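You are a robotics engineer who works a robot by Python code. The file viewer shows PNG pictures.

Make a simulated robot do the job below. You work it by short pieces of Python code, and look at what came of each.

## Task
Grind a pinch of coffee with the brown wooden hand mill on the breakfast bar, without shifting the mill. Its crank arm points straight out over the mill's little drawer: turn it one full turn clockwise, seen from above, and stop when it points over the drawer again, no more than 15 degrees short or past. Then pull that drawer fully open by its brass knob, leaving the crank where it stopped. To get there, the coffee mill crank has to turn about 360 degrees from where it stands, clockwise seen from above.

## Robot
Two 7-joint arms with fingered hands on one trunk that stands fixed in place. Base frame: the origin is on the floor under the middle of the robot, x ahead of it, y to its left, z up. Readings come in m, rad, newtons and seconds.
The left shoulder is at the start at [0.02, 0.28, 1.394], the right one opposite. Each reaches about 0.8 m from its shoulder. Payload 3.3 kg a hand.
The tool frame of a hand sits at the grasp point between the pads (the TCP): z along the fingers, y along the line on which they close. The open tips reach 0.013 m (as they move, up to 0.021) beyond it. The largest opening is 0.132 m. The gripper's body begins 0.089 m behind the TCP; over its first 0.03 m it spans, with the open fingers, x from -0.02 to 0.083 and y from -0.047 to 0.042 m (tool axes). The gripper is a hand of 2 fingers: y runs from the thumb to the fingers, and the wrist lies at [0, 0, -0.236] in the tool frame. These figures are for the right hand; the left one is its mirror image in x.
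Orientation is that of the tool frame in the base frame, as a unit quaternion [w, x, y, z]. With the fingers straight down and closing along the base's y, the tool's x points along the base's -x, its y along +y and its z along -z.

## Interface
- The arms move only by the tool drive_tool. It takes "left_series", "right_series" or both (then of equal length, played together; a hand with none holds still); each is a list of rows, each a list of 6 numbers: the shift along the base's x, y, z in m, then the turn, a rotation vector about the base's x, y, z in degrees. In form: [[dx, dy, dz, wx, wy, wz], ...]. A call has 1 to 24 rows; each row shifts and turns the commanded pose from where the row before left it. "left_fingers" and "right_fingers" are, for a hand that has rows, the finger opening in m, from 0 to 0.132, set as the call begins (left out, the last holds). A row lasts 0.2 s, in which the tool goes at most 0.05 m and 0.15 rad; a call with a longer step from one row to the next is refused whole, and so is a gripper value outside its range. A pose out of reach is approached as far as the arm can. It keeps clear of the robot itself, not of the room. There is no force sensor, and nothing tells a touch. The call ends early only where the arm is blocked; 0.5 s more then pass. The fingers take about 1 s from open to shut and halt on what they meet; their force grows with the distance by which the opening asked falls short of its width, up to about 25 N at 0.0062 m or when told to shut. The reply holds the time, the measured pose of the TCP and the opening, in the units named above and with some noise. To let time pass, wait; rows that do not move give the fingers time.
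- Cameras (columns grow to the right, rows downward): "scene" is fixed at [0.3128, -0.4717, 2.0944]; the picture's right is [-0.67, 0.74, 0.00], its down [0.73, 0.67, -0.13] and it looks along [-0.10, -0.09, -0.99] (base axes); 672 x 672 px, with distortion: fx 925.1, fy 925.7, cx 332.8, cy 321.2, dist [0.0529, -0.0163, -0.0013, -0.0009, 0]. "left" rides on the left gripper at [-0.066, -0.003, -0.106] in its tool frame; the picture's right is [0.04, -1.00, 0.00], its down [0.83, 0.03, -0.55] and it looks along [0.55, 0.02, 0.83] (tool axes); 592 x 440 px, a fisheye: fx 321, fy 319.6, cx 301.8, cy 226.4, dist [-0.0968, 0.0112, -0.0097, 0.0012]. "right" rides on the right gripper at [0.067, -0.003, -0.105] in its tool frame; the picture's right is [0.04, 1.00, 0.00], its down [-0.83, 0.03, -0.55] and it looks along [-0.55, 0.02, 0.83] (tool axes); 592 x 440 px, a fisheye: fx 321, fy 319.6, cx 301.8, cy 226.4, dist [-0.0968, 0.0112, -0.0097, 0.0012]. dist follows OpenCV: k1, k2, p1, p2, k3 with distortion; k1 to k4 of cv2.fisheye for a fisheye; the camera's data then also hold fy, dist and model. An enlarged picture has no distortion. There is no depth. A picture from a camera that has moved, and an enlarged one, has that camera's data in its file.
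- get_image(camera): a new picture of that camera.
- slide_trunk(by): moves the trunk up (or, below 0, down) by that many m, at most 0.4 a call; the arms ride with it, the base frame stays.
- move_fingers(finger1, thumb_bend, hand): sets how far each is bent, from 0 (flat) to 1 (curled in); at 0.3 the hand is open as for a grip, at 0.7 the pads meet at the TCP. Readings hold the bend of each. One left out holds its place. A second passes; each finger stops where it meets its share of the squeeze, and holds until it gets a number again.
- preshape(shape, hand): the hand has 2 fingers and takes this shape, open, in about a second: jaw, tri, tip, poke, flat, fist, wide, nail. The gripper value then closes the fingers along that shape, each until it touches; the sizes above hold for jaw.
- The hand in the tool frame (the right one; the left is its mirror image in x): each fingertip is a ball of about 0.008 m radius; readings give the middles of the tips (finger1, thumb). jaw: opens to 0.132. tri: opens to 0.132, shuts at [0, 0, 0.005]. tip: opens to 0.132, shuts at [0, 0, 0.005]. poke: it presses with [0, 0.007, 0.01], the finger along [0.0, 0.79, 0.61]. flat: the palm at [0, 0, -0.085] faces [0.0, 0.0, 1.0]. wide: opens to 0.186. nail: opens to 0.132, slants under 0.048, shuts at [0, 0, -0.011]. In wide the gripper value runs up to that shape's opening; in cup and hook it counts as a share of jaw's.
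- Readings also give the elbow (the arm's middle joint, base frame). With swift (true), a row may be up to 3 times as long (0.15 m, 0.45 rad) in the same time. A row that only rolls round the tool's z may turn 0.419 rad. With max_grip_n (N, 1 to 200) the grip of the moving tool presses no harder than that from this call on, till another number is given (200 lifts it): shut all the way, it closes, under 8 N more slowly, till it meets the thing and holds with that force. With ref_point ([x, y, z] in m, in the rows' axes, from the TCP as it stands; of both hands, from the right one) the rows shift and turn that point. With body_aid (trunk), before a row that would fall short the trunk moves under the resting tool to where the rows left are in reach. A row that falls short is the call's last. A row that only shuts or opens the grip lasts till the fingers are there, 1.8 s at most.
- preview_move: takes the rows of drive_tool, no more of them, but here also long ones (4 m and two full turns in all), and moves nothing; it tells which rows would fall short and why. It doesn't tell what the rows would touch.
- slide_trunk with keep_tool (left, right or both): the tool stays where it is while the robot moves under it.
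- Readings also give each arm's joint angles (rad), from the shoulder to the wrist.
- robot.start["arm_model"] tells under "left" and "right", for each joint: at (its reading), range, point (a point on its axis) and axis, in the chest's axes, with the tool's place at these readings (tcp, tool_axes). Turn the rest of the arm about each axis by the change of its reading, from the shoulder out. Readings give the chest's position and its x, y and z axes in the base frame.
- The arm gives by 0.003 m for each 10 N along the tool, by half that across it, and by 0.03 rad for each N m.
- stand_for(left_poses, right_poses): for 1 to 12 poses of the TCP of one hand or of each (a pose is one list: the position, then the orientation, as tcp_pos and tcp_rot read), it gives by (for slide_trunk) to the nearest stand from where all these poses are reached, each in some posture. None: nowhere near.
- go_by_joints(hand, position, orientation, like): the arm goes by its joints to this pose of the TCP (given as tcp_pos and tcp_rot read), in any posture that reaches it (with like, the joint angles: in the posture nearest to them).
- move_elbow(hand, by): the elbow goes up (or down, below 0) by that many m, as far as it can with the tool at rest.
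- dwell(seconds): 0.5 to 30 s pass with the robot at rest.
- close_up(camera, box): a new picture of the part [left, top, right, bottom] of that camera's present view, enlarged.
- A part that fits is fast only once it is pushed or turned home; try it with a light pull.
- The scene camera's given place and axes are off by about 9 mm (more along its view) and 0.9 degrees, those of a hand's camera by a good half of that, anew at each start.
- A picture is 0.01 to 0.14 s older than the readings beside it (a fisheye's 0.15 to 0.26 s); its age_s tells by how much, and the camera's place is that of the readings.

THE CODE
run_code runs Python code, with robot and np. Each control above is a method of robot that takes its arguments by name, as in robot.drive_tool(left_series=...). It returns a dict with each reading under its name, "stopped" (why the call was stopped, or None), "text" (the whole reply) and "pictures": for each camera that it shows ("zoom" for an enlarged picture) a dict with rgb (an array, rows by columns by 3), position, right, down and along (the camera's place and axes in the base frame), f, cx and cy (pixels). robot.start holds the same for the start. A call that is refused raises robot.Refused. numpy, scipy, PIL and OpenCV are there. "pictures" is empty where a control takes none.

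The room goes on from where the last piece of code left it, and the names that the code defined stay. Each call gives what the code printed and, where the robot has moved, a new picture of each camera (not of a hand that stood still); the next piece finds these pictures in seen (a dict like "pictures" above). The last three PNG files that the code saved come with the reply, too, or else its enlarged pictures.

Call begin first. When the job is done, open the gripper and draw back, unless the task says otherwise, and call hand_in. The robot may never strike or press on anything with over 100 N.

Request:
begin()

```text
The code runs in /workdir/runs/start0.
t: 0.0
left_tcp_pos: [0.2842, -0.0126, 1.3935]
left_tcp_rot: [-0.001, 0.0, 1.0, 0.001]
left_gripper_width: 0.1323
left_shape: jaw
left_bend: [0.3, 0.3]
left_fingertips: [[-0.0003, 0.0745, 0.0048], [0.0001, -0.0754, 0.0046]]
left_joint angles: [2.827, -0.237, -2.082, 1.381, -0.77, 1.337, -1.258]
left_elbow: [0.1186, 0.1851, 1.6531]
right_tcp_pos: [0.3192, -0.3472, 1.3368]
right_tcp_rot: [-0.002, 0.001, 1.0, 0.001]
right_gripper_width: 0.132
right_shape: jaw
right_bend: [0.3, 0.3]
right_fingertips: [[0.0003, 0.0742, 0.0048], [-0.0004, -0.0738, 0.005]]
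right_joint angles: [-0.264, 2.559, 0.613, 1.902, -1.279, 0.913, 0.932]
right_elbow: [0.1088, -0.4261, 1.6328]
trunk travel left (down, up): [-0.675, 0.086]
chest position: [0.0032, -0.0026, 1.3933]
chest axes: [[1.0, -0.0004, -0.0036], [0.0004, 1.0, 0.0018], [0.0036, -0.0018, 1.0]]
at 0 s; pictures: scene, right, left
```

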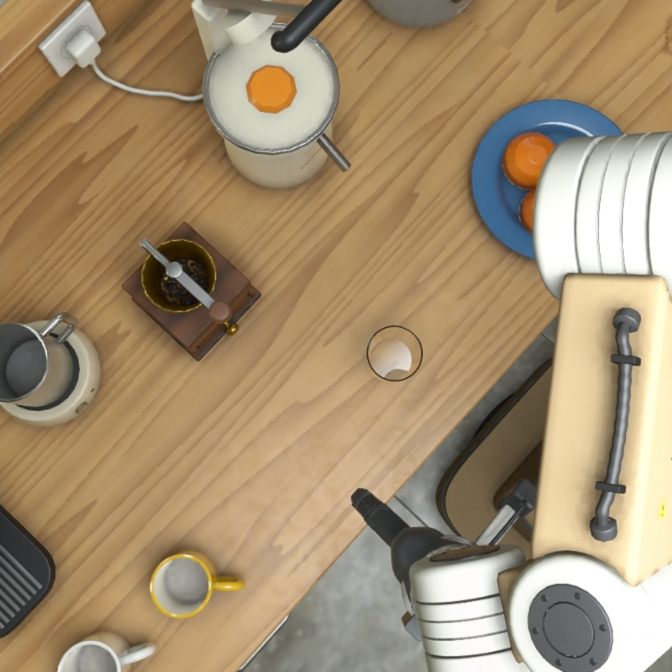

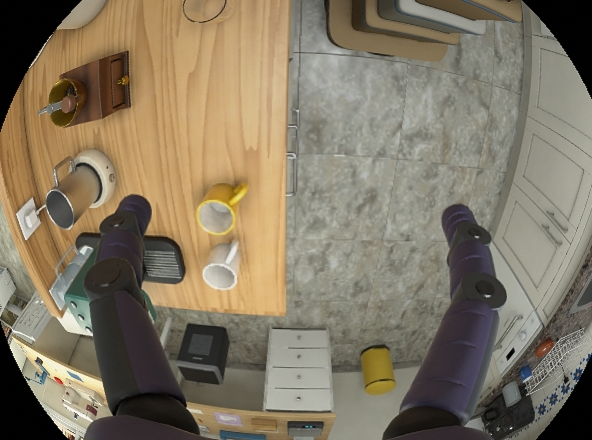

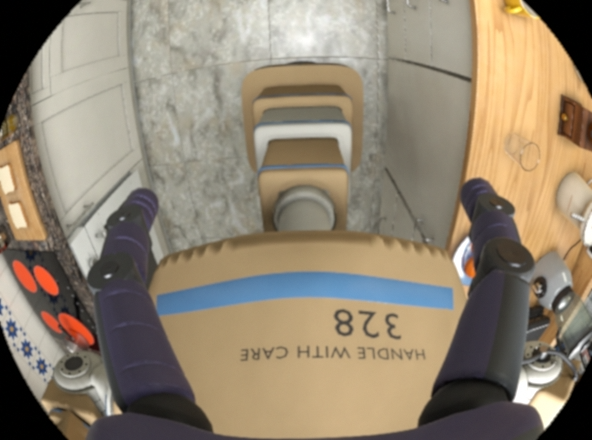

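```python
import json
s=robot.start
for k,v in s.items():
    if k=='pictures':
        for c,p in v.items():
            print(c,{kk:(vv if kk!='rgb' else vv.shape) for kk,vv in p.items()})
    elif k!='text': print(k,v)
z=robot.close_up(camera='scene',box=[110,200,280,370])
print({kk:(vv if kk!='rgb' else vv.shape) for kk,vv in z['pictures']['zoom'].items()})
z2=robot.close_up(camera='right',box=[30,35,150,145])
print({kk:(vv if kk!='rgb' else vv.shape) for kk,vv in z2['pictures']['zoom'].items()})
```

```text
stopped None
t 0.0
left_tcp_pos [0.2842, -0.0126, 1.3935]
left_tcp_rot [-0.001, 0.0, 1.0, 0.001]
left_gripper_width 0.1323
left_shape jaw
left_bend [0.3, 0.3]
left_fingertips [[-0.0003, 0.0745, 0.0048], [0.0001, -0.0754, 0.0046]]
left_joint angles [2.827, -0.237, -2.082, 1.381, -0.77, 1.337, -1.258]
left_elbow [0.1186, 0.1851, 1.6531]
right_tcp_pos [0.3192, -0.3472, 1.3368]
right_tcp_rot [-0.002, 0.001, 1.0, 0.001]
right_gripper_width 0.132
right_shape jaw
right_bend [0.3, 0.3]
right_fingertips [[0.0003, 0.0742, 0.0048], [-0.0004, -0.0738, 0.005]]
right_joint angles [-0.264, 2.559, 0.613, 1.902, -1.279, 0.913, 0.932]
right_elbow [0.1088, -0.4261, 1.6328]
trunk travel left (down, up) [-0.675, 0.086]
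chest position [0.0032, -0.0026, 1.3933]
chest axes [[1.0, -0.0004, -0.0036], [0.0004, 1.0, 0.0018], [0.0036, -0.0018, 1.0]]
scene {'position': array([ 0.3128, -0.4717,  2.0944]), 'right': array([-0.6718,  0.7408,  0.    ]), 'down': array([ 0.7341,  0.6658, -0.1335]), 'along': array([-0.0989, -0.0897, -0.991 ]), 'f': 925.1, 'cx': 332.8, 'cy': 321.2, 'fy': 925.7, 'dist': array([ 0.0529, -0.0163, -0.0013, -0.0009,  0.    ]), 'model': 'radial', 'age_s': 0.03, 'rgb': (672, 672, 3)}
right {'position': array([ 0.2535, -0.3507,  1.4432]), 'right': array([-0.0418,  0.9991,  0.002 ]), 'down': array([0.8331, 0.0338, 0.5521]), 'along': array([ 0.5516,  0.0249, -0.8337]), 'f': 321.0, 'cx': 301.8, 'cy': 226.4, 'fy': 319.6, 'dist': array([-0.0968,  0.0112, -0.0097,  0.0012]), 'model': 'fisheye', 'age_s': 0.233, 'rgb': (440, 592, 3)}
left {'position': array([ 0.3516, -0.0155,  1.4998]), 'right': array([-0.0426, -0.9991, -0.0013]), 'down': array([-0.8326,  0.0348,  0.5528]), 'along': array([-0.5522,  0.0247, -0.8333]), 'f': 321.0, 'cx': 301.8, 'cy': 226.4, 'fy': 319.6, 'dist': array([-0.0968,  0.0112, -0.0097,  0.0012]), 'model': 'fisheye', 'age_s': 0.201, 'rgb': (440, 592, 3)}
arm_model {'left': {'at': [2.82813, -0.23789, -2.08165, 1.38021, -0.76952, 1.33675, -1.25873], 'range': [[-1.15192, 2.96706], [-0.40143, 2.56563], [-2.56563, 2.56563], [0.03491, 2.51327], [-1.46608, 1.46608], [-2.00713, 2.00713], [-3.00197, 3.00197]], 'point': [[0.0166, 0.2166, 0.0006], [0.0166, 0.2827, 0.0004], [0.0426, 0.2622, 0.0813], [0.1146, 0.1905, 0.2603], [0.2102, 0.0148, 0.2557], [0.2758, -0.0064, 0.2397], [0.276, -0.0065, 0.1847]], 'axis': [[0.0, -1.0, 0.0018], [-0.952, 0.0005, 0.3061], [-0.2975, 0.234, -0.9256], [0.8657, 0.4748, -0.1582], [-0.2158, 0.069, -0.974], [0.3076, 0.9515, -0.0008], [-0.0051, 0.0025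, 1.0]], 'slides': [False, False, False, False, False, False, False], 'tcp': [0.277, -0.007, 0.0033], 'tool_axes': [[-1.0, 0.0006, -0.0051], [0.0006, 1.0, -0.0025], [0.0051, -0.0025, -1.0]]}, 'right': {'at': [-0.26354, 2.55795, 0.61244, 1.90223, -1.27845, 0.91211, 0.93253], 'range': [[-1.15192, 2.96706], [-0.40143, 2.56563], [-2.56563, 2.56563], [0.03491, 2.51327], [-1.46608, 1.46608], [-2.00713, 2.00713], [-3.00197, 3.00197]], 'point': [[0.0166, -0.2117, 0.0013], [0.0166, -0.2778, 0.0014], [0.0354, -0.3258, 0.072], [0.104, -0.4242, 0.2391], [0.2673, -0.3092, 0.2272], [0.3124, -0.3427, 0.1842], [0.3127, -0.3428, 0.1292]], 'axis': [[0.0, -1.0, 0.0018], [-0.9661, 0.0005, 0.2581], [0.2154, -0.5496, 0.8072], [-0.439, 0.6838, 0.5828], [0.4875, -0.3635, 0.7938], [0.5962, 0.8029, 0.0015], [0.0049, -0.0017, -1.0]], 'slides': [False, False, False, False, False, False, False], 'tcp': [0.3136, -0.3431, -0.0522], 'tool_axes': [[-1.0, 0.0005, -0.0049], [0.0005, 1.0, -0.0017], [0.0049, -0.0017, -1.0]]}}
{'position': array([ 0.3128, -0.4717,  2.0944]), 'right': array([-0.6718,  0.7408,  0.    ]), 'down': array([ 0.7341,  0.6658, -0.1335]), 'along': array([-0.0989, -0.0897, -0.991 ]), 'f': 3664.0, 'cx': 879.9, 'cy': 478.7, 'age_s': 0.03, 'rgb': (672, 672, 3)}
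{'position': array([ 0.2535, -0.3507,  1.4432]), 'right': array([-0.0418,  0.9991,  0.002 ]), 'down': array([0.8331, 0.0338, 0.5521]), 'along': array([ 0.5516,  0.0249, -0.8337]), 'f': 319.7, 'cx': 685.5, 'cy': 685.5, 'age_s': 0.233, 'rgb': (592, 592, 3)}
at 0 s; pictures: 002_zoom.png, 003_zoom.png
```

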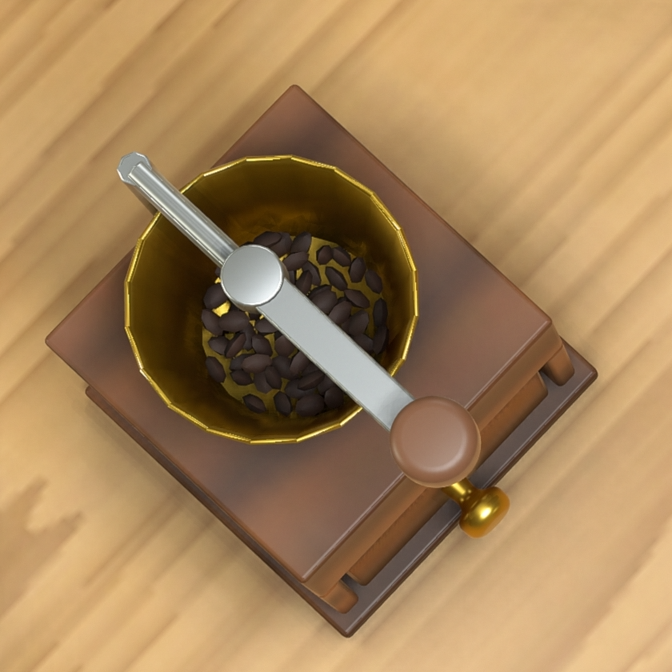

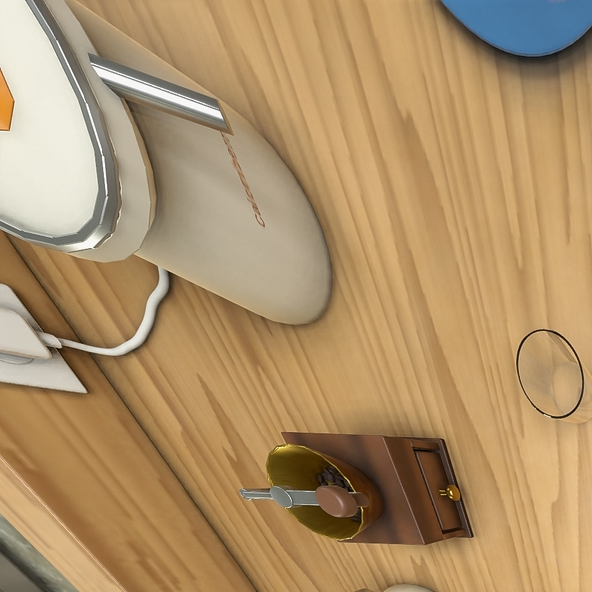

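```python
import cv2, numpy as np
from scipy.spatial.transform import Rotation as Rot
from PIL import Image, ImageDraw
np.set_printoptions(precision=4,suppress=True,linewidth=150)
def ray(p,u,v):
    fy=p.get('fy',p['f'])
    if 'dist' in p and p.get('dist') is not None:
        K=np.array([[p['f'],0,p['cx']],[0,fy,p['cy']],[0,0,1.]])
        pt=np.array([[[u,v]]],float)
        if p['model']=='fisheye':
            xd=(u-p['cx'])/p['f']; yd=(v-p['cy'])/fy; rd=np.hypot(xd,yd); th=rd; k=p['dist']
            for i in range(30):
                f=th*(1+k[0]*th**2+k[1]*th**4+k[2]*th**6+k[3]*th**8)-rd
                df=1+3*k[0]*th**2+5*k[1]*th**4+7*k[2]*th**6+9*k[3]*th**8
                th-=f/df
            d=np.array([np.sin(th)*xd/max(rd,1e-9),np.sin(th)*yd/max(rd,1e-9),np.cos(th)])
        else:
            x,y=cv2.undistortPoints(pt,K,np.array(p['dist']))[0,0]; d=np.array([x,y,1.])
    else:
        d=np.array([(u-p['cx'])/p['f'],(v-p['cy'])/fy,1.])
    w=d[0]*np.array(p['right'])+d[1]*np.array(p['down'])+d[2]*np.array(p['along'])
    return np.array(p['position'],float),w/np.linalg.norm(w)
def proj(p,X):
    d=np.array(X,float)-p['position']; c=np.array([d@p['right'],d@p['down'],d@p['along']]); fy=p.get('fy',p['f'])
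    if 'dist' in p and p.get('dist') is not None:
        k=p['dist']
        if p['model']=='fisheye':
            r=np.hypot(c[0],c[1]); th=np.arctan2(r,c[2]); td=th*(1+k[0]*th**2+k[1]*th**4+k[2]*th**6+k[3]*th**8)
            x,y=c[0]/max(r,1e-9)*td,c[1]/max(r,1e-9)*td
        else:
            x,y=c[0]/c[2],c[1]/c[2]; r2=x*x+y*y; g=1+k[0]*r2+k[1]*r2*r2
            x,y=x*g+2*k[2]*x*y+k[3]*(r2+2*x*x), y*g+k[2]*(r2+2*y*y)+2*k[3]*x*y
    else: x,y=c[0]/c[2],c[1]/c[2]
    return np.array([p['cx']+p['f']*x,p['cy']+fy*y])
def tri(*obs):
    A=np.zeros((3,3));b=np.zeros(3);rs=[]
    for p,u,v in obs:
        o,d=ray(p,u,v);M=np.eye(3)-np.outer(d,d);A+=M;b+=M@o;rs.append((o,d))
    X=np.linalg.solve(A,b)
    return X,np.array([np.linalg.norm(np.cross(X-o,d)) for o,d in rs])
def onz(p,u,v,z):
    o,d=ray(p,u,v);return o+d*(z-o[2])/d[2]
S0=z['pictures']['zoom'];R0=z2['pictures']['zoom']
print('knob',tri((S0,435,440),(R0,332,499)))
print('hub',tri((S0,252,275),(R0,281,496)))
print('tail',tri((S0,133,167),(R0,244,493)))
print('brass',tri((S0,485,511),(R0,454,493)))
print('top front -x',tri((S0,551,320),(R0,383,436)))
print('top front +x',tri((S0,303,580),(R0,425,544)))
print('top back -x',tri((S0,295,85),(R0,281,432)))
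print('base front -x',tri((S0,597,374),(R0,444,439)))
print('base front +x',tri((S0,349,636),(R0,473,537)))
sc=s['pictures']['scene'];rr=s['pictures']['right'];ll=s['pictures']['left']
print('glass',tri((sc,394,353),(rr,204,6),(ll,530,156)))
print('ymug',tri((sc,181,585),(rr,216,216)))
print('wmug',tri((sc,88,668),(rr,220,277)))
```

```text
knob (array([ 0.2863, -0.6555,  1.1218]), array([0.0018, 0.0018]))
hub (array([ 0.2873, -0.7302,  1.0925]), array([0.0005, 0.0005]))
tail (array([ 0.2873, -0.7802,  1.0781]), array([0.0002, 0.0002]))
brass (array([ 0.2889, -0.6629,  0.9359]), array([0.0005, 0.0005]))
top front -x (array([ 0.2342, -0.6757,  1.0083]), array([0.001, 0.001]))
top front +x (array([ 0.3422, -0.6779,  1.0037]), array([0.0004, 0.0004]))
top back -x (array([ 0.2344, -0.7824,  1.0088]), array([0., 0.]))
base front -x (array([ 0.2298, -0.6711,  0.9085]), array([0.0013, 0.0013]))
base front +x (array([ 0.3483, -0.6725,  0.9067]), array([0.0002, 0.0002]))
glass (array([ 0.1814, -0.4903,  0.9996]), array([0.0018, 0.0009, 0.0021]))
ymug (array([ 0.5548, -0.4943,  0.9615]), array([0.0016, 0.0016]))
wmug (array([ 0.6926, -0.5049,  0.9732]), array([0.0068, 0.0068]))
at 0 s; pictures: none, as the robot has not moved
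```

```python
def quat(R):
    q=Rot.from_matrix(R).as_quat(); return [float(q[3]),float(q[0]),float(q[1]),float(q[2])]
def rmat(q): return Rot.from_quat([q[1],q[2],q[3],q[0]]).as_matrix()
def ori(pitch,az=-90,roll=0):
    # fingers point to azimuth az, pitch deg below horizontal; camera (tool x) on top
    a=np.radians(pitch);b=np.radians(az);h=np.array([np.cos(b),np.sin(b),0]);up=np.array([0,0,1.])
    zz=np.cos(a)*h-np.sin(a)*up; xx=np.sin(a)*h+np.cos(a)*up
    return np.c_[xx,np.cross(zz,xx),zz]@Rot.from_euler('z',roll,degrees=True).as_matrix()
for pitch in (0,20,45):
  for az in (-75,-90):
    r=robot.stand_for(left_poses=[[0.288,-0.68,1.0]+quat(ori(pitch,az))])
    print('left',pitch,az,r['text'])
C=np.array([0.287,-0.730,1.11])
for pitch in (90,75,60,45,30):
  for az in (-60,-90):
    P=[list(map(float,C+0.075*np.array([np.cos(t),np.sin(t),0])))+quat(ori(pitch,az)) for t in np.arange(8)*np.pi/4]
    r=robot.stand_for(right_poses=P)
    print('right',pitch,az,r['text'])
z3=robot.close_up(camera='scene',box=[150,0,450,300])
```

```text
left 0 -75 by: None
left 0 -90 by: None
left 20 -75 by: None
left 20 -90 by: None
left 45 -75 by: None
left 45 -90 by: None
right 90 -60 by: None
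right 90 -90 by: None
right 75 -60 by: None
right 75 -90 by: None
right 60 -60 by: -0.1
right 60 -90 by: -0.1
right 45 -60 by: 0.0
right 45 -90 by: -0.1
right 30 -60 by: 0.0
right 30 -90 by: -0.1
at 0 s; pictures: scene, 020_zoom.png
```

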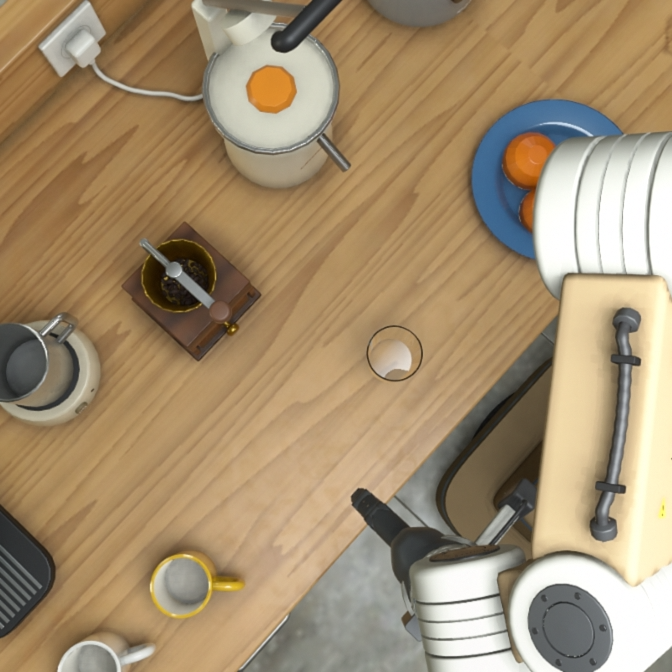

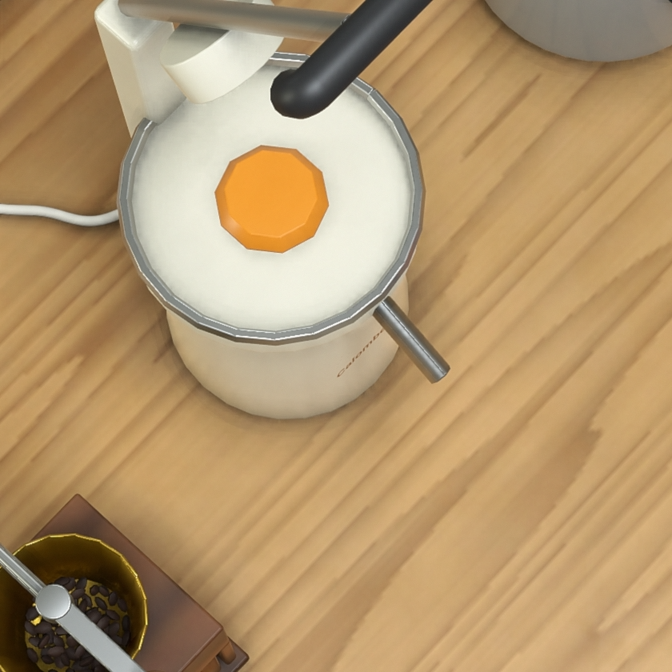

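```python
AM=s['arm_model']['right']
def fk(q,chest=None):
    R=np.eye(3);t=np.zeros(3);pts=[]
    for i in range(7):
        p=np.array(AM['point'][i]);a=np.array(AM['axis'][i]);a=a/np.linalg.norm(a)
        pts.append(R@p+t)
        Ri=Rot.from_rotvec(a*(q[i]-AM['at'][i])).as_matrix()
        t=R@(p-Ri@p)+t;R=R@Ri
    tcp=R@np.array(AM['tcp'])+t;Rt=R@np.array(AM['tool_axes']).T
    c=np.array(s['chest position']) if chest is None else np.array(chest)
    Rc=np.array(s['chest axes']).T
    return Rc@tcp+c,Rc@Rt,np.array([Rc@p+c for p in pts])
print(fk(s['right_joint angles']))
z4=robot.close_up(camera='left',box=[500,150,592,290])
L0=z4['pictures']['zoom'];print({k:v for k,v in L0.items() if k!='rgb'})
S1=z3['pictures']['zoom']
print('spout',tri((S1,440,373),(R0,222,115)))
o,d=ray(S1,292,95)
for zz in (1.2,1.25,1.3,1.35,1.4): print(onz(S1,292,95,zz),proj(ll,onz(S1,292,95,zz)),proj(rr,onz(S1,292,95,zz)))
```

```text
(array([ 0.3163, -0.3455,  1.3394]), array([[-1.    ,  0.0002,  0.0004],
       [ 0.0002,  1.    , -0.0004],
       [-0.0004, -0.0004, -1.    ]]), array([[ 0.0197, -0.2143,  1.3942],
       [ 0.0197, -0.2804,  1.3941],
       [ 0.0388, -0.3285,  1.4646],
       [ 0.108 , -0.427 ,  1.6314],
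       [ 0.2713, -0.312 ,  1.619 ],
       [ 0.3162, -0.3454,  1.5758],
       [ 0.3162, -0.3455,  1.5208]]))
{'position': array([ 0.3516, -0.0155,  1.4998]), 'right': array([-0.0426, -0.9991, -0.0013]), 'down': array([-0.8326,  0.0348,  0.5528]), 'along': array([-0.5522,  0.0247, -0.8333]), 'f': 652.8, 'cx': -488.7, 'cy': 322.3, 'age_s': 0.201}
spout (array([ 0.0621, -0.6765,  1.0434]), array([0.0006, 0.0006]))
[ 0.0485 -0.783   1.2   ] [613.25  250.214] [13.8561 10.1613]
[ 0.0633 -0.7656  1.25  ] [621.1508 258.0508] [ 1.248 21.121]
[ 0.0781 -0.7482  1.3   ] [628.9754 266.5962] [-11.1313  35.7749]
[ 0.0928 -0.7308  1.35  ] [636.4824 275.8627] [-21.886   55.2875]
[ 0.1076 -0.7134  1.4   ] [643.3397 285.8263] [-28.6866  80.8234]
at 0 s; pictures: 022_zoom.png
```

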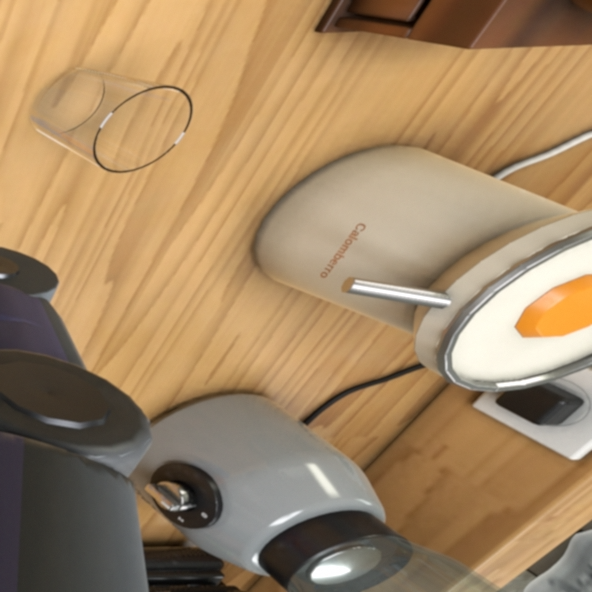

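```python
last=s
def pose(r=None):
    r=r or last
    return np.array(r['right_tcp_pos']),rmat(r['right_tcp_rot'])
def rows_to(p0,R0_,p1,R1,step=0.03,ang=0.10,nmin=1):
    dp=np.array(p1)-p0;rv=Rot.from_matrix(R1@R0_.T).as_rotvec()
    n=max(nmin,int(np.ceil(max(np.linalg.norm(dp)/step,np.linalg.norm(rv)/ang))))
    return [list(map(float,np.r_[dp/n,np.degrees(rv)/n]))]*n
def show(r):
    print('t',r['t'],'stopped',r['stopped'],'pos',r['right_tcp_pos'],'rot',r['right_tcp_rot'],'w',r['right_gripper_width'],'\n q',r['right_joint angles'],'elbow',r['right_elbow'],'chest',r['chest position'])
p0,Rr=pose()
rows=rows_to(p0,Rr,[0.29,-0.56,1.25],ori(50,-85))
print(len(rows))
r=robot.preview_move(right_series=rows);print(r['text'])
```

```text
18
right hand would fall short: row 4, 6, 9 (row 4: joint 2, 5 at its end (1 is at the shoulder); short by 0.006 m and 0.052 rad; another posture of the arm reaches the last pose; with body_aid the robot looks for a place from which the rows are in reach)
right fingertips at the last pose, as now bent (base frame): [[0.217, -0.569, 1.248], [0.364, -0.555, 1.248]]
at 0 s; pictures: scene
```

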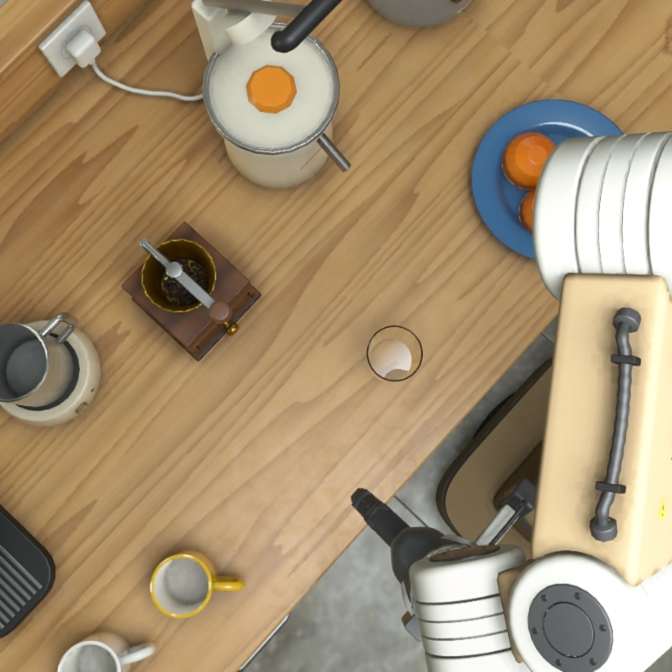

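```python
from scipy.optimize import least_squares
RNG=np.array(AM['range'])
PT=np.array(AM['point']);AX=np.array(AM['axis']);AX/=np.linalg.norm(AX,axis=1)[:,None];AT=np.array(AM['at'])
KS=[np.array([[0,-a[2],a[1]],[a[2],0,-a[0]],[-a[1],a[0],0]]) for a in AX]
Rc0=np.array(s['chest axes']).T;c0=np.array(s['chest position'])
def fk(q,dz=0):
    R=np.eye(3);t=np.zeros(3);pts=[];axs=[]
    for i in range(7):
        p=PT[i];pts.append(R@p+t);axs.append(R@AX[i]);d=q[i]-AT[i]
        Ri=np.eye(3)+np.sin(d)*KS[i]+(1-np.cos(d))*KS[i]@KS[i]
        t=R@(p-Ri@p)+t;R=R@Ri
    c=c0+[0,0,dz]
    return Rc0@(R@np.array(AM['tcp'])+t)+c,Rc0@R@np.array(AM['tool_axes']).T,np.array(pts)@Rc0.T+c,np.array(axs)@Rc0.T
def ik(p,R,q0,dz=0,m=0.03,it=80):
    q=np.clip(np.array(q0,float),RNG[:,0]+m,RNG[:,1]-m)
    for k in range(it):
        t,Rt,pts,axs=fk(q,dz)
        e=np.r_[p-t,0.3*Rot.from_matrix(R@Rt.T).as_rotvec()]
        if np.linalg.norm(e)<2e-4: return q,True
        J=np.r_[np.cross(axs,t-pts).T,0.3*axs.T]
        dq=J.T@np.linalg.solve(J@J.T+1e-4*np.eye(6),e)
        dq*=min(1,0.4/np.abs(dq).max())
        q=np.clip(q+dq,RNG[:,0]+m,RNG[:,1]-m)
    return q,False
def margin(q): return np.minimum(q-RNG[:,0],RNG[:,1]-q)
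rs=np.random.RandomState(0)
import time
t0=time.time()
for name,p,R,dz in [('crank60',np.array([0.287,-0.73,1.11]),ori(60,-70),-0.12),('crank45',np.array([0.287,-0.73,1.11]),ori(45,-70),-0.12),('drawer',np.array([0.289,-0.66,0.94]),ori(25,-90),-0.12),('view',np.array([0.29,-0.56,1.25]),ori(50,-85),0)]:
    sols=[]
    for k in range(40):
        q,ok=ik(p,R,RNG[:,0]+rs.rand(7)*(RNG[:,1]-RNG[:,0]),dz,it=40)
        if ok: sols.append(q)
    sols.sort(key=lambda q:-margin(q).min())
    print(name,len(sols))
    for q in sols[:8]: print('  ',q.round(2),margin(q).min().round(2),fk(q,dz)[2][3].round(3))
print(time.time()-t0)
```

```text
crank60 13
   [ 2.38  0.33  1.94  1.7   0.48  0.22 -1.07] 0.59 [ 0.211 -0.401  1.46 ]
   [ 2.04  0.28  1.6   1.63  0.99  0.07 -0.82] 0.47 [ 0.263 -0.388  1.396]
   [-0.03  2.18 -0.39  1.63 -0.98  0.07 -1.79] 0.38 [ 0.051 -0.525  1.432]
   [ 2.64  0.46  2.21  1.72  0.02  0.26 -1.3 ] 0.32 [ 0.154 -0.431  1.486]
   [-0.08  2.25 -0.45  1.65 -0.86  0.12 -1.73] 0.31 [ 0.059 -0.514  1.445]
   [-0.13  2.32 -0.51  1.67 -0.76  0.16 -1.68] 0.25 [ 0.068 -0.504  1.457]
   [ 2.81  0.6   2.39  1.71 -0.31  0.25 -1.46] 0.15 [ 0.114 -0.46   1.485]
   [ 1.77  0.32  1.31  1.55  1.36 -0.14 -0.66] 0.1 [ 0.281 -0.397  1.334]
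crank45 14
   [ 1.98  0.13  1.69  1.93  0.76 -0.29 -0.87] 0.53 [ 0.283 -0.347  1.384]
   [ 1.92  0.13  1.64  1.92  0.83 -0.31 -0.84] 0.53 [ 0.288 -0.345  1.371]
   [ 2.6   0.4   2.25  1.96 -0.06 -0.2  -1.22] 0.31 [ 0.17  -0.413  1.487]
   [ 0.26  0.65  0.8   1.96 -0.07 -1.86  1.97] 0.15 [ 0.095 -0.472  1.066]
   [ 1.5   0.18  1.23  1.86  1.33 -0.5  -0.65] 0.13 [ 0.302 -0.358  1.265]
   [ 0.42  0.55  0.95  1.94 -0.54 -1.88  2.18] 0.13 [ 0.131 -0.453  1.066]
   [ 1.47  0.19  1.2   1.85  1.37 -0.52 -0.64] 0.1 [ 0.301 -0.36   1.257]
   [ 0.6   0.49  1.08  1.91 -0.98 -1.93  2.36] 0.08 [ 0.169 -0.44   1.079]
drawer 13
   [ 1.43 -0.2   2.37  1.79 -0.37 -0.08  0.29] 0.19 [ 0.303 -0.242  1.212]
   [ 0.43 -0.21  0.78  1.72  1.   -0.27  1.01] 0.19 [ 0.158 -0.24   1.02 ]
   [ 0.44 -0.22  0.79  1.72  0.99 -0.27  1.01] 0.18 [ 0.16  -0.238  1.021]
   [ 0.08  1.13 -0.58  1.8   0.04 -1.83 -2.68] 0.18 [ 0.054 -0.537  1.138]
   [ 0.1   1.14 -0.63  1.8   0.11 -1.83 -2.71] 0.18 [ 0.056 -0.538  1.141]
   [ 1.34 -0.28  2.21  1.8  -0.21 -0.07  0.38] 0.12 [ 0.294 -0.223  1.191]
   [ 1.33 -0.28  2.2   1.8  -0.2  -0.07  0.38] 0.12 [ 0.293 -0.221  1.189]
   [ 0.26  0.04  0.38  1.66  1.36 -0.48  1.19] 0.11 [ 0.119 -0.302  1.   ]
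view 6
   [-0.4   2.46  0.25  2.23 -1.41  0.03 -0.66] 0.06 [ 0.135 -0.459  1.595]
   [-0.38  2.53  0.18  2.23 -1.31  0.05 -0.66] 0.04 [ 0.135 -0.444  1.607]
   [-0.41  2.44  0.28  2.23 -1.44  0.03 -0.67] 0.03 [ 0.135 -0.463  1.592]
   [ 2.59 -0.17  2.54  2.27 -0.18  0.13 -0.54] 0.03 [ 0.191 -0.248  1.629]
   [ 2.59 -0.17  2.54  2.27 -0.18  0.13 -0.54] 0.03 [ 0.191 -0.248  1.629]
   [-0.38  2.54  0.17  2.24 -1.3   0.05 -0.66] 0.03 [ 0.136 -0.442  1.608]
3.3804714679718018
at 0 s; pictures: none, as the robot has not moved
```

```python
p0,Rr=pose()
for tp,tR in [([0.30,-0.50,1.22],ori(85,-90)),([0.32,-0.52,1.22],ori(80,-80)),([0.32,-0.58,1.22],ori(65,-80))]:
    mid=np.array([0.32,-0.45,1.26])
    rows=rows_to(p0,Rr,mid,Rr,step=0.04)+rows_to(mid,Rr,tp,tR,step=0.04,ang=0.12)
    r=robot.preview_move(right_series=rows);print(len(rows),r['text'])
```

```text
18 every row is in reach
right fingertips at the last pose, as now bent (base frame): [[0.226, -0.5, 1.216], [0.374, -0.5, 1.216]]
19 every row is in reach
right fingertips at the last pose, as now bent (base frame): [[0.247, -0.534, 1.216], [0.393, -0.508, 1.216]]
19 every row is in reach
right fingertips at the last pose, as now bent (base frame): [[0.247, -0.595, 1.217], [0.393, -0.569, 1.217]]
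at 0 s; pictures: scene
```

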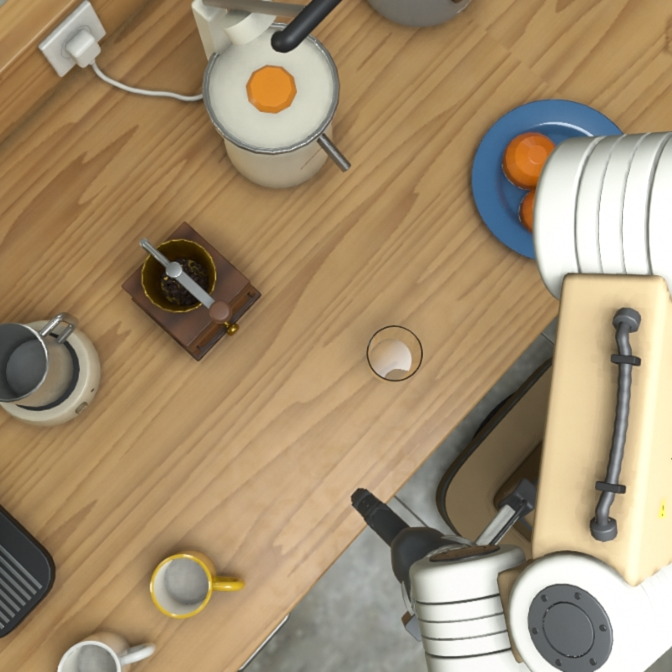

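```python
tp,tR=np.array([0.32,-0.58,1.22]),ori(65,-80)
rows=rows_to(p0,Rr,mid,Rr,step=0.04)+rows_to(mid,Rr,tp,tR,step=0.04,ang=0.12)
last=robot.drive_tool(right_series=rows);show(last)
cp,cR=tp.copy(),tR.copy()
print(last['pictures'].keys())
```

```text
t 4.3 stopped None pos [0.3189, -0.5809, 1.2188] rot [0.138, 0.749, -0.628, 0.163] w 0.132 
 q [-0.318, 2.367, 0.045, 1.957, -1.145, 0.171, -1.096] elbow [0.1124, -0.4833, 1.5823] chest [0.0037, -0.0036, 1.3923]
dict_keys([])
at 4 s; pictures: scene, right
```

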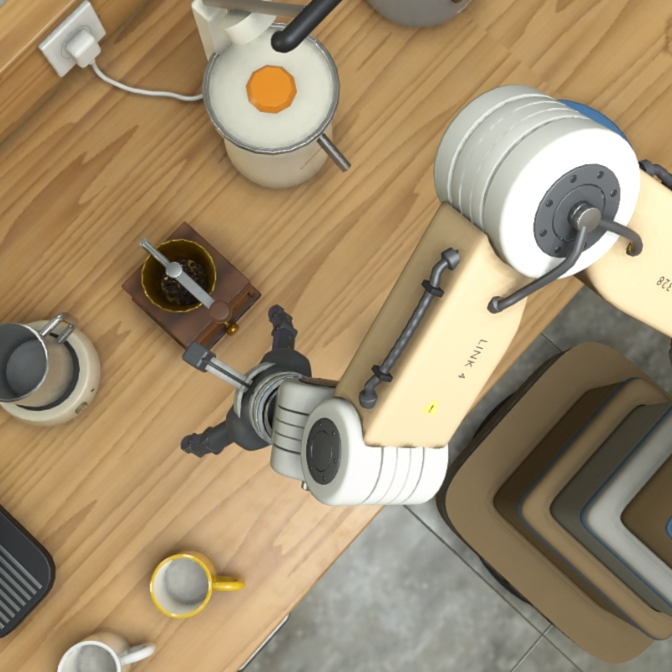

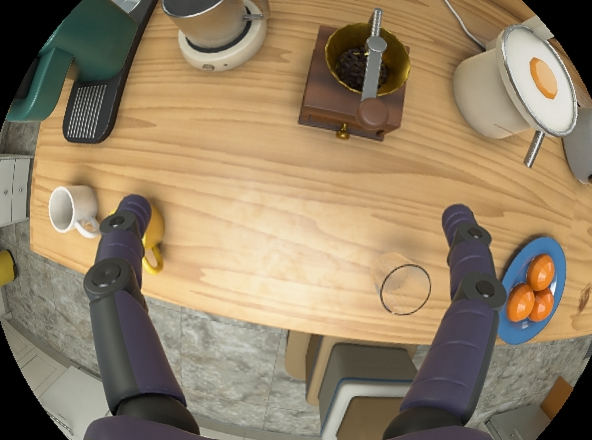

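```python
V={}
def snap(name,X,half,cam='right'):
    im=robot.get_image(camera=cam);p=im['pictures'][cam]
    u,v=proj(p,X);H,W=p['rgb'].shape[:2]
    l=int(np.clip(u-half,0,W-2*half));t=int(np.clip(v-half,0,H-2*half))
    r=robot.close_up(camera=cam,box=[l,t,l+2*half,t+2*half]);zz=r['pictures']['zoom']
    V[name]={'z':zz,'full':p,'r':im}
    print(name,'pos',zz['position'],'f',zz['f'],zz['cx'],zz['cy'])
    return zz
def goto(p,R=None,step=0.03,ang=0.10,hold=0,**kw):
    global cp,cR,last
    R=cR if R is None else R
    rows=rows_to(cp,cR,p,R,step,ang)+[[0.]*6]*hold
    for i in range(0,len(rows),24):
        last=robot.drive_tool(right_series=rows[i:i+24],**kw)
        if last['stopped']: 
            print('STOPPED',last['text']);cp,cR=pose();return False
    cp=np.array(p,float);cR=R.copy();show(last)
    pm,Rm=pose();print(' err',pm-cp,np.degrees(Rot.from_matrix(Rm@cR.T).as_rotvec()))
    return True
M=np.array([0.287,-0.71,1.04])
snap('a',M,75)
im=robot.get_image(camera='right');print(im.keys())
last=robot.slide_trunk(by=-0.12,keep_tool='right');show(last)
```

```text
a pos [ 0.3245 -0.5987  1.3421] f 752.6 106.0 769.2
dict_keys(['stopped', 'text', 'taken', 'pictures'])
t 6.7 stopped None pos [0.3199, -0.5811, 1.2198] rot [0.138, 0.749, -0.628, 0.163] w 0.132 
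 q [-0.141, 2.531, 0.075, 1.754, -1.309, 0.473, -1.342] elbow [0.0868, -0.4473, 1.5109] chest [0.0048, -0.0035, 1.2764]
at 7 s; pictures: scene, left, 032_zoom.png
```

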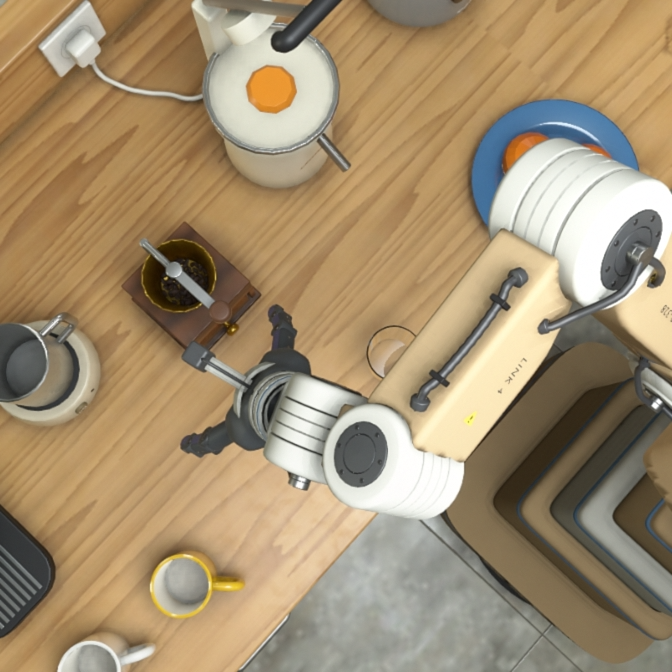

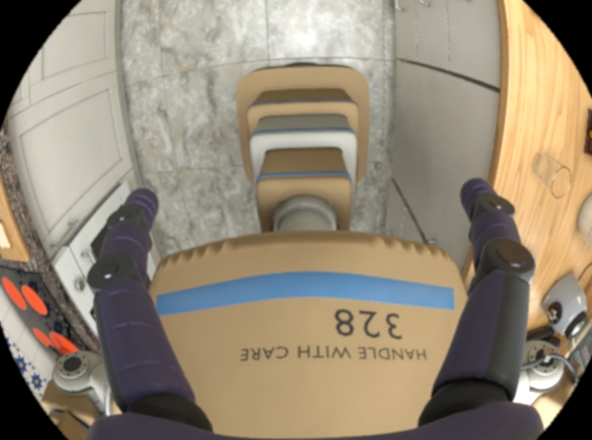

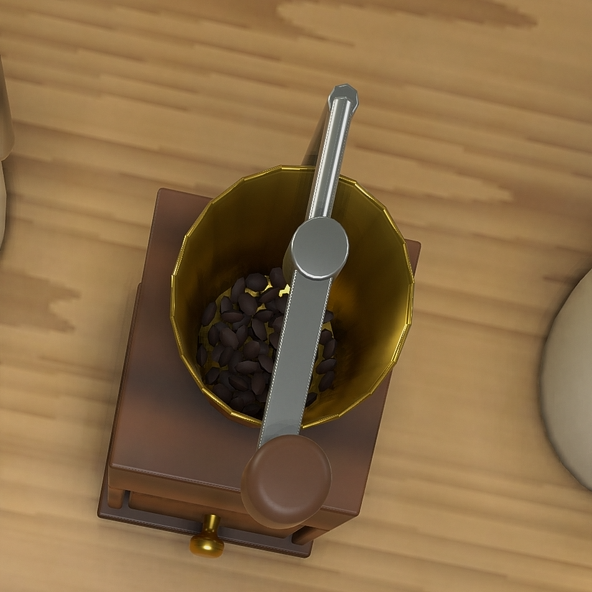

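```python
def prev(seq,**kw):
    p,R=cp,cR;rows=[]
    for tp,tR in seq:
        rows+=rows_to(p,R,tp,tR,step=0.05,ang=0.15);p,R=np.array(tp,float),tR
    r=robot.preview_move(right_series=rows[:24]);print(len(rows),r['text'].split('\n')[0])
prev([([0.30,-0.60,1.12],ori(45,-80))])
prev([([0.30,-0.60,1.12],ori(45,-80)),([0.30,-0.58,1.06],ori(25,-80))])
prev([([0.40,-0.62,1.16],ori(50,-110))])
prev([([0.22,-0.62,1.16],ori(45,-50))])
prev([([0.29,-0.72,1.19],ori(55,-70))])
```

```text
3 every row is in reach
6 right hand would fall short: row 5, 6 (row 5: joint 2, 5 at its end (1 is at the shoulder); short by 0.008 m and 0.052 rad; the last pose is in reach with the trunk moved by 0.05 m; with body_aid the robot looks for a place from which the rows are in reach)
4 right hand would fall short: row 3, 4 (row 3: joint 2, 5 at its end (1 is at the shoulder); short by 0.022 m and 0.122 rad; another posture of the arm reaches the last pose; with body_aid the robot looks for a place from which the rows are in reach)
5 every row is in reach
3 every row is in reach
at 7 s; pictures: scene
```

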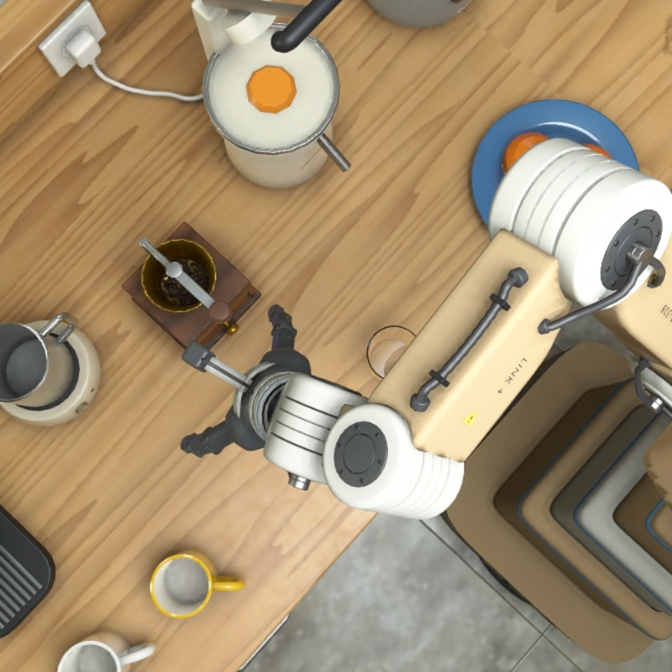

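```python
goto([0.30,-0.59,1.12],ori(45,-80),hold=2);snap('b',M,100)
goto([0.22,-0.60,1.15],ori(42,-48),hold=2);snap('c',M,100)
goto([0.25,-0.63,1.20],ori(50,-60));goto([0.29,-0.72,1.20],ori(55,-70),hold=2);snap('d',M,100)
```

```text
t 9.1 stopped None pos [0.2972, -0.5905, 1.1196] rot [0.244, 0.71, -0.594, 0.291] w 0.132 
 q [-0.389, 2.503, 0.075, 2.269, -1.271, -0.15, -0.703] elbow [0.1362, -0.4532, 1.4824] chest [0.0048, -0.0033, 1.2763]
 err [-0.0028 -0.0005 -0.0004] [0.3758 0.1116 0.1487]
b pos [ 0.2945 -0.564   1.2422] f 597.8 172.4 641.6
t 10.4 stopped None pos [0.26, -0.6, 1.1357] rot [0.205, 0.781, -0.488, 0.331] w 0.1321 
 q [0.01, 2.553, -0.347, 2.515, -0.956, -0.374, -1.077] elbow [0.0473, -0.4484, 1.5109] chest [0.0049, -0.0027, 1.2731]
 err [ 0.04    0.     -0.0143] [  1.8921   1.0805 -15.9236]
c pos [ 0.2472 -0.5713  1.2579] f 656.1 209.5 621.3
t 11.5 stopped None pos [0.2894, -0.6274, 1.1855] rot [0.216, 0.749, -0.577, 0.244] w 0.1321 
 q [-0.045, 2.51, -0.127, 2.059, -1.183, 0.106, -1.239] elbow [0.0634, -0.4546, 1.5038] chest [0.005, -0.0033, 1.2732]
 err [ 0.0394  0.0026 -0.0145] [  0.9854   3.0009 -16.085 ]
t 13.0 stopped None pos [0.3288, -0.7182, 1.1865] rot [0.215, 0.708, -0.644, 0.194] w 0.1321 
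 q [-0.398, 2.454, -0.117, 1.36, -1.166, 0.33, -1.543] elbow [0.1369, -0.4648, 1.4698] chest [0.0049, -0.0036, 1.2729]
 err [ 0.0388  0.0018 -0.0135] [  0.7653   3.377  -15.5577]
d pos [ 0.3371 -0.7161  1.3107] f 830.6 193.5 258.0
at 13 s; pictures: scene, right, 044_zoom.png, 047_zoom.png, 051_zoom.png
```

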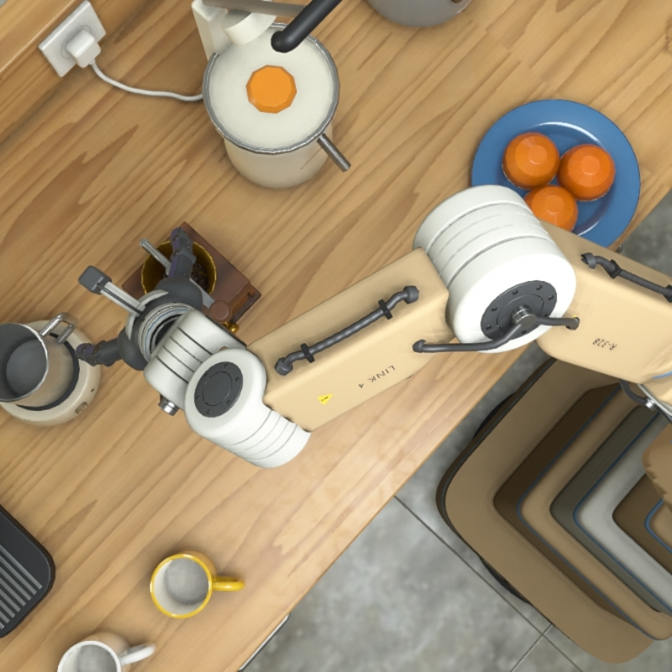

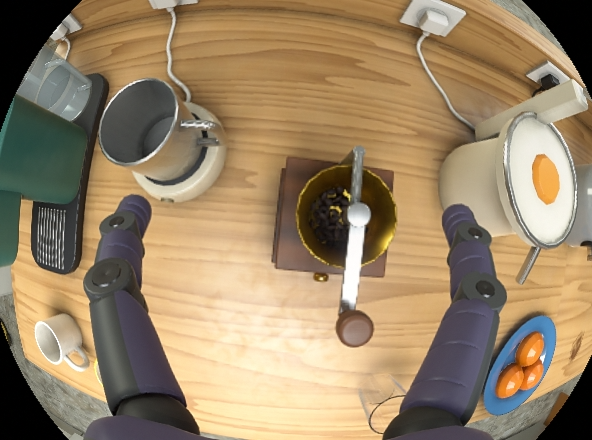

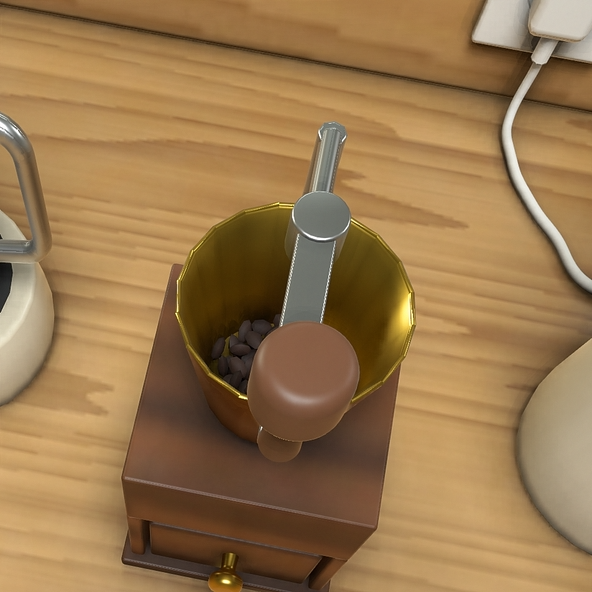

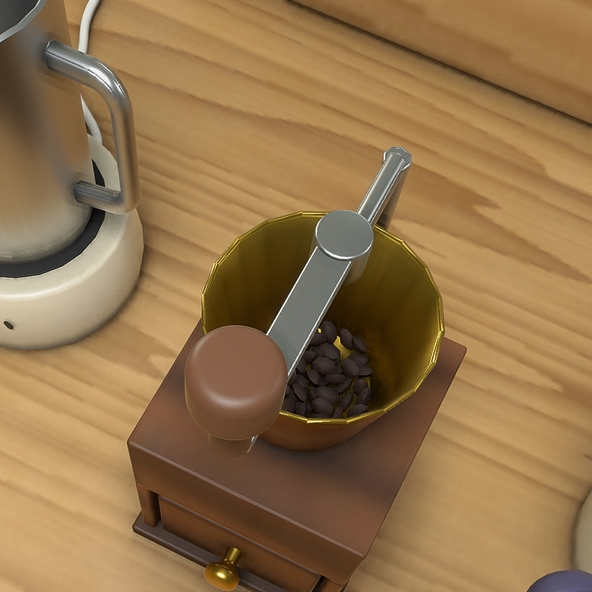

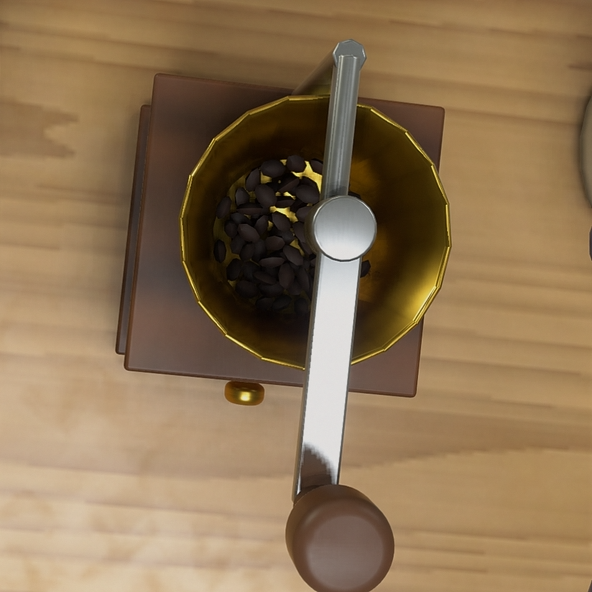

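```python
def avgpose(n=4):
    global last
    P=[];Q=[]
    for i in range(n):
        last=robot.dwell(seconds=0.5);p,R=pose();P.append(p);Q.append(R)
    P=np.array(P);Rm=Rot.from_matrix(np.array(Q)).mean()
    return P.mean(0),Rm.as_matrix(),P.std(0),np.degrees((Rot.from_matrix(np.array(Q))*Rm.inv()).as_rotvec().std(0))
a=avgpose(6);print(a)
cp,cR=a[0],a[1]
for i in range(5):
    p=robot.get_image(camera='right')['pictures']['right'];print(p['position'],p['right'],p['along'])
print(last['text'])
def goto(p,R=None,step=0.03,ang=0.10,hold=0,tol=0.007,**kw):
    global cp,cR,last
    R=cR if R is None else R
    rows=rows_to(cp,cR,p,R,step,ang)+[[0.]*6]*hold
    for i in range(0,len(rows),24):
        ch=np.array(rows[i:i+24])
        last=robot.drive_tool(right_series=rows[i:i+24],**kw)
        cp=cp+ch[:,:3].sum(0);cR=Rot.from_rotvec(np.radians(ch[:,3:].sum(0))).as_matrix()@cR
        pm,Rm=pose();er=np.degrees(Rot.from_matrix(Rm@cR.T).as_rotvec())
        if last['stopped'] or np.linalg.norm(pm-cp)>tol or np.linalg.norm(er)>2.5:
            print(last['text']);print('err',pm-cp,er);cp,cR=pm,Rm
            raise RuntimeError('fell short')
    show(last);print(' err',pm-cp,er)
```

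```text
(array([ 0.3288, -0.7183,  1.1864]), array([[ 0.0942, -0.9955, -0.0039],
       [-0.8277, -0.0762, -0.5559],
       [ 0.5531,  0.0556, -0.8312]]), array([0., 0., 0.]), array([0., 0., 0.]))
[ 0.3371 -0.7161  1.3107] [-0.9908 -0.1105  0.078 ] [-0.0779 -0.0059 -0.997 ]
[ 0.3371 -0.7161  1.3107] [-0.9908 -0.1105  0.078 ] [-0.0779 -0.0059 -0.997 ]
[ 0.3371 -0.7161  1.3107] [-0.9908 -0.1105  0.078 ] [-0.0779 -0.0059 -0.997 ]
[ 0.3371 -0.7161  1.3107] [-0.9908 -0.1105  0.078 ] [-0.0779 -0.0059 -0.997 ]
[ 0.3371 -0.7161  1.3107] [-0.9908 -0.1105  0.078 ] [-0.0779 -0.0059 -0.997 ]
t: 16.1
left_tcp_pos: [0.2853, -0.0132, 1.2739]
left_tcp_rot: [-0.001, 0.0, 1.0, 0.001]
left_gripper_width: 0.1323
left_shape: jaw
left_bend: [0.3, 0.3]
left_fingertips: [[-0.0003, 0.0745, 0.0048], [0.0001, -0.0754, 0.0046]]
left_joint angles: [2.871, -0.223, -2.142, 1.424, -0.559, 1.347, -1.108]
left_elbow: [0.1116, 0.1932, 1.5338]
right_tcp_pos: [0.3288, -0.7183, 1.1864]
right_tcp_rot: [0.216, 0.707, -0.644, 0.194]
right_gripper_width: 0.1321
right_shape: jaw
right_bend: [0.3, 0.3]
right_fingertips: [[0.0003, 0.0742, 0.0048], [-0.0004, -0.0738, 0.005]]
right_joint angles: [-0.396, 2.454, -0.117, 1.361, -1.166, 0.328, -1.541]
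right_elbow: [0.137, -0.4688, 1.4677]
trunk travel left (down, up): [-0.555, 0.206]
chest position: [0.005, -0.0038, 1.2729]
chest axes: [[0.9999, 0.0, -0.0125], [0.0, 1.0, 0.0026], [0.0125, -0.0026, 0.9999]]
at 16 s; pictures: scene
```

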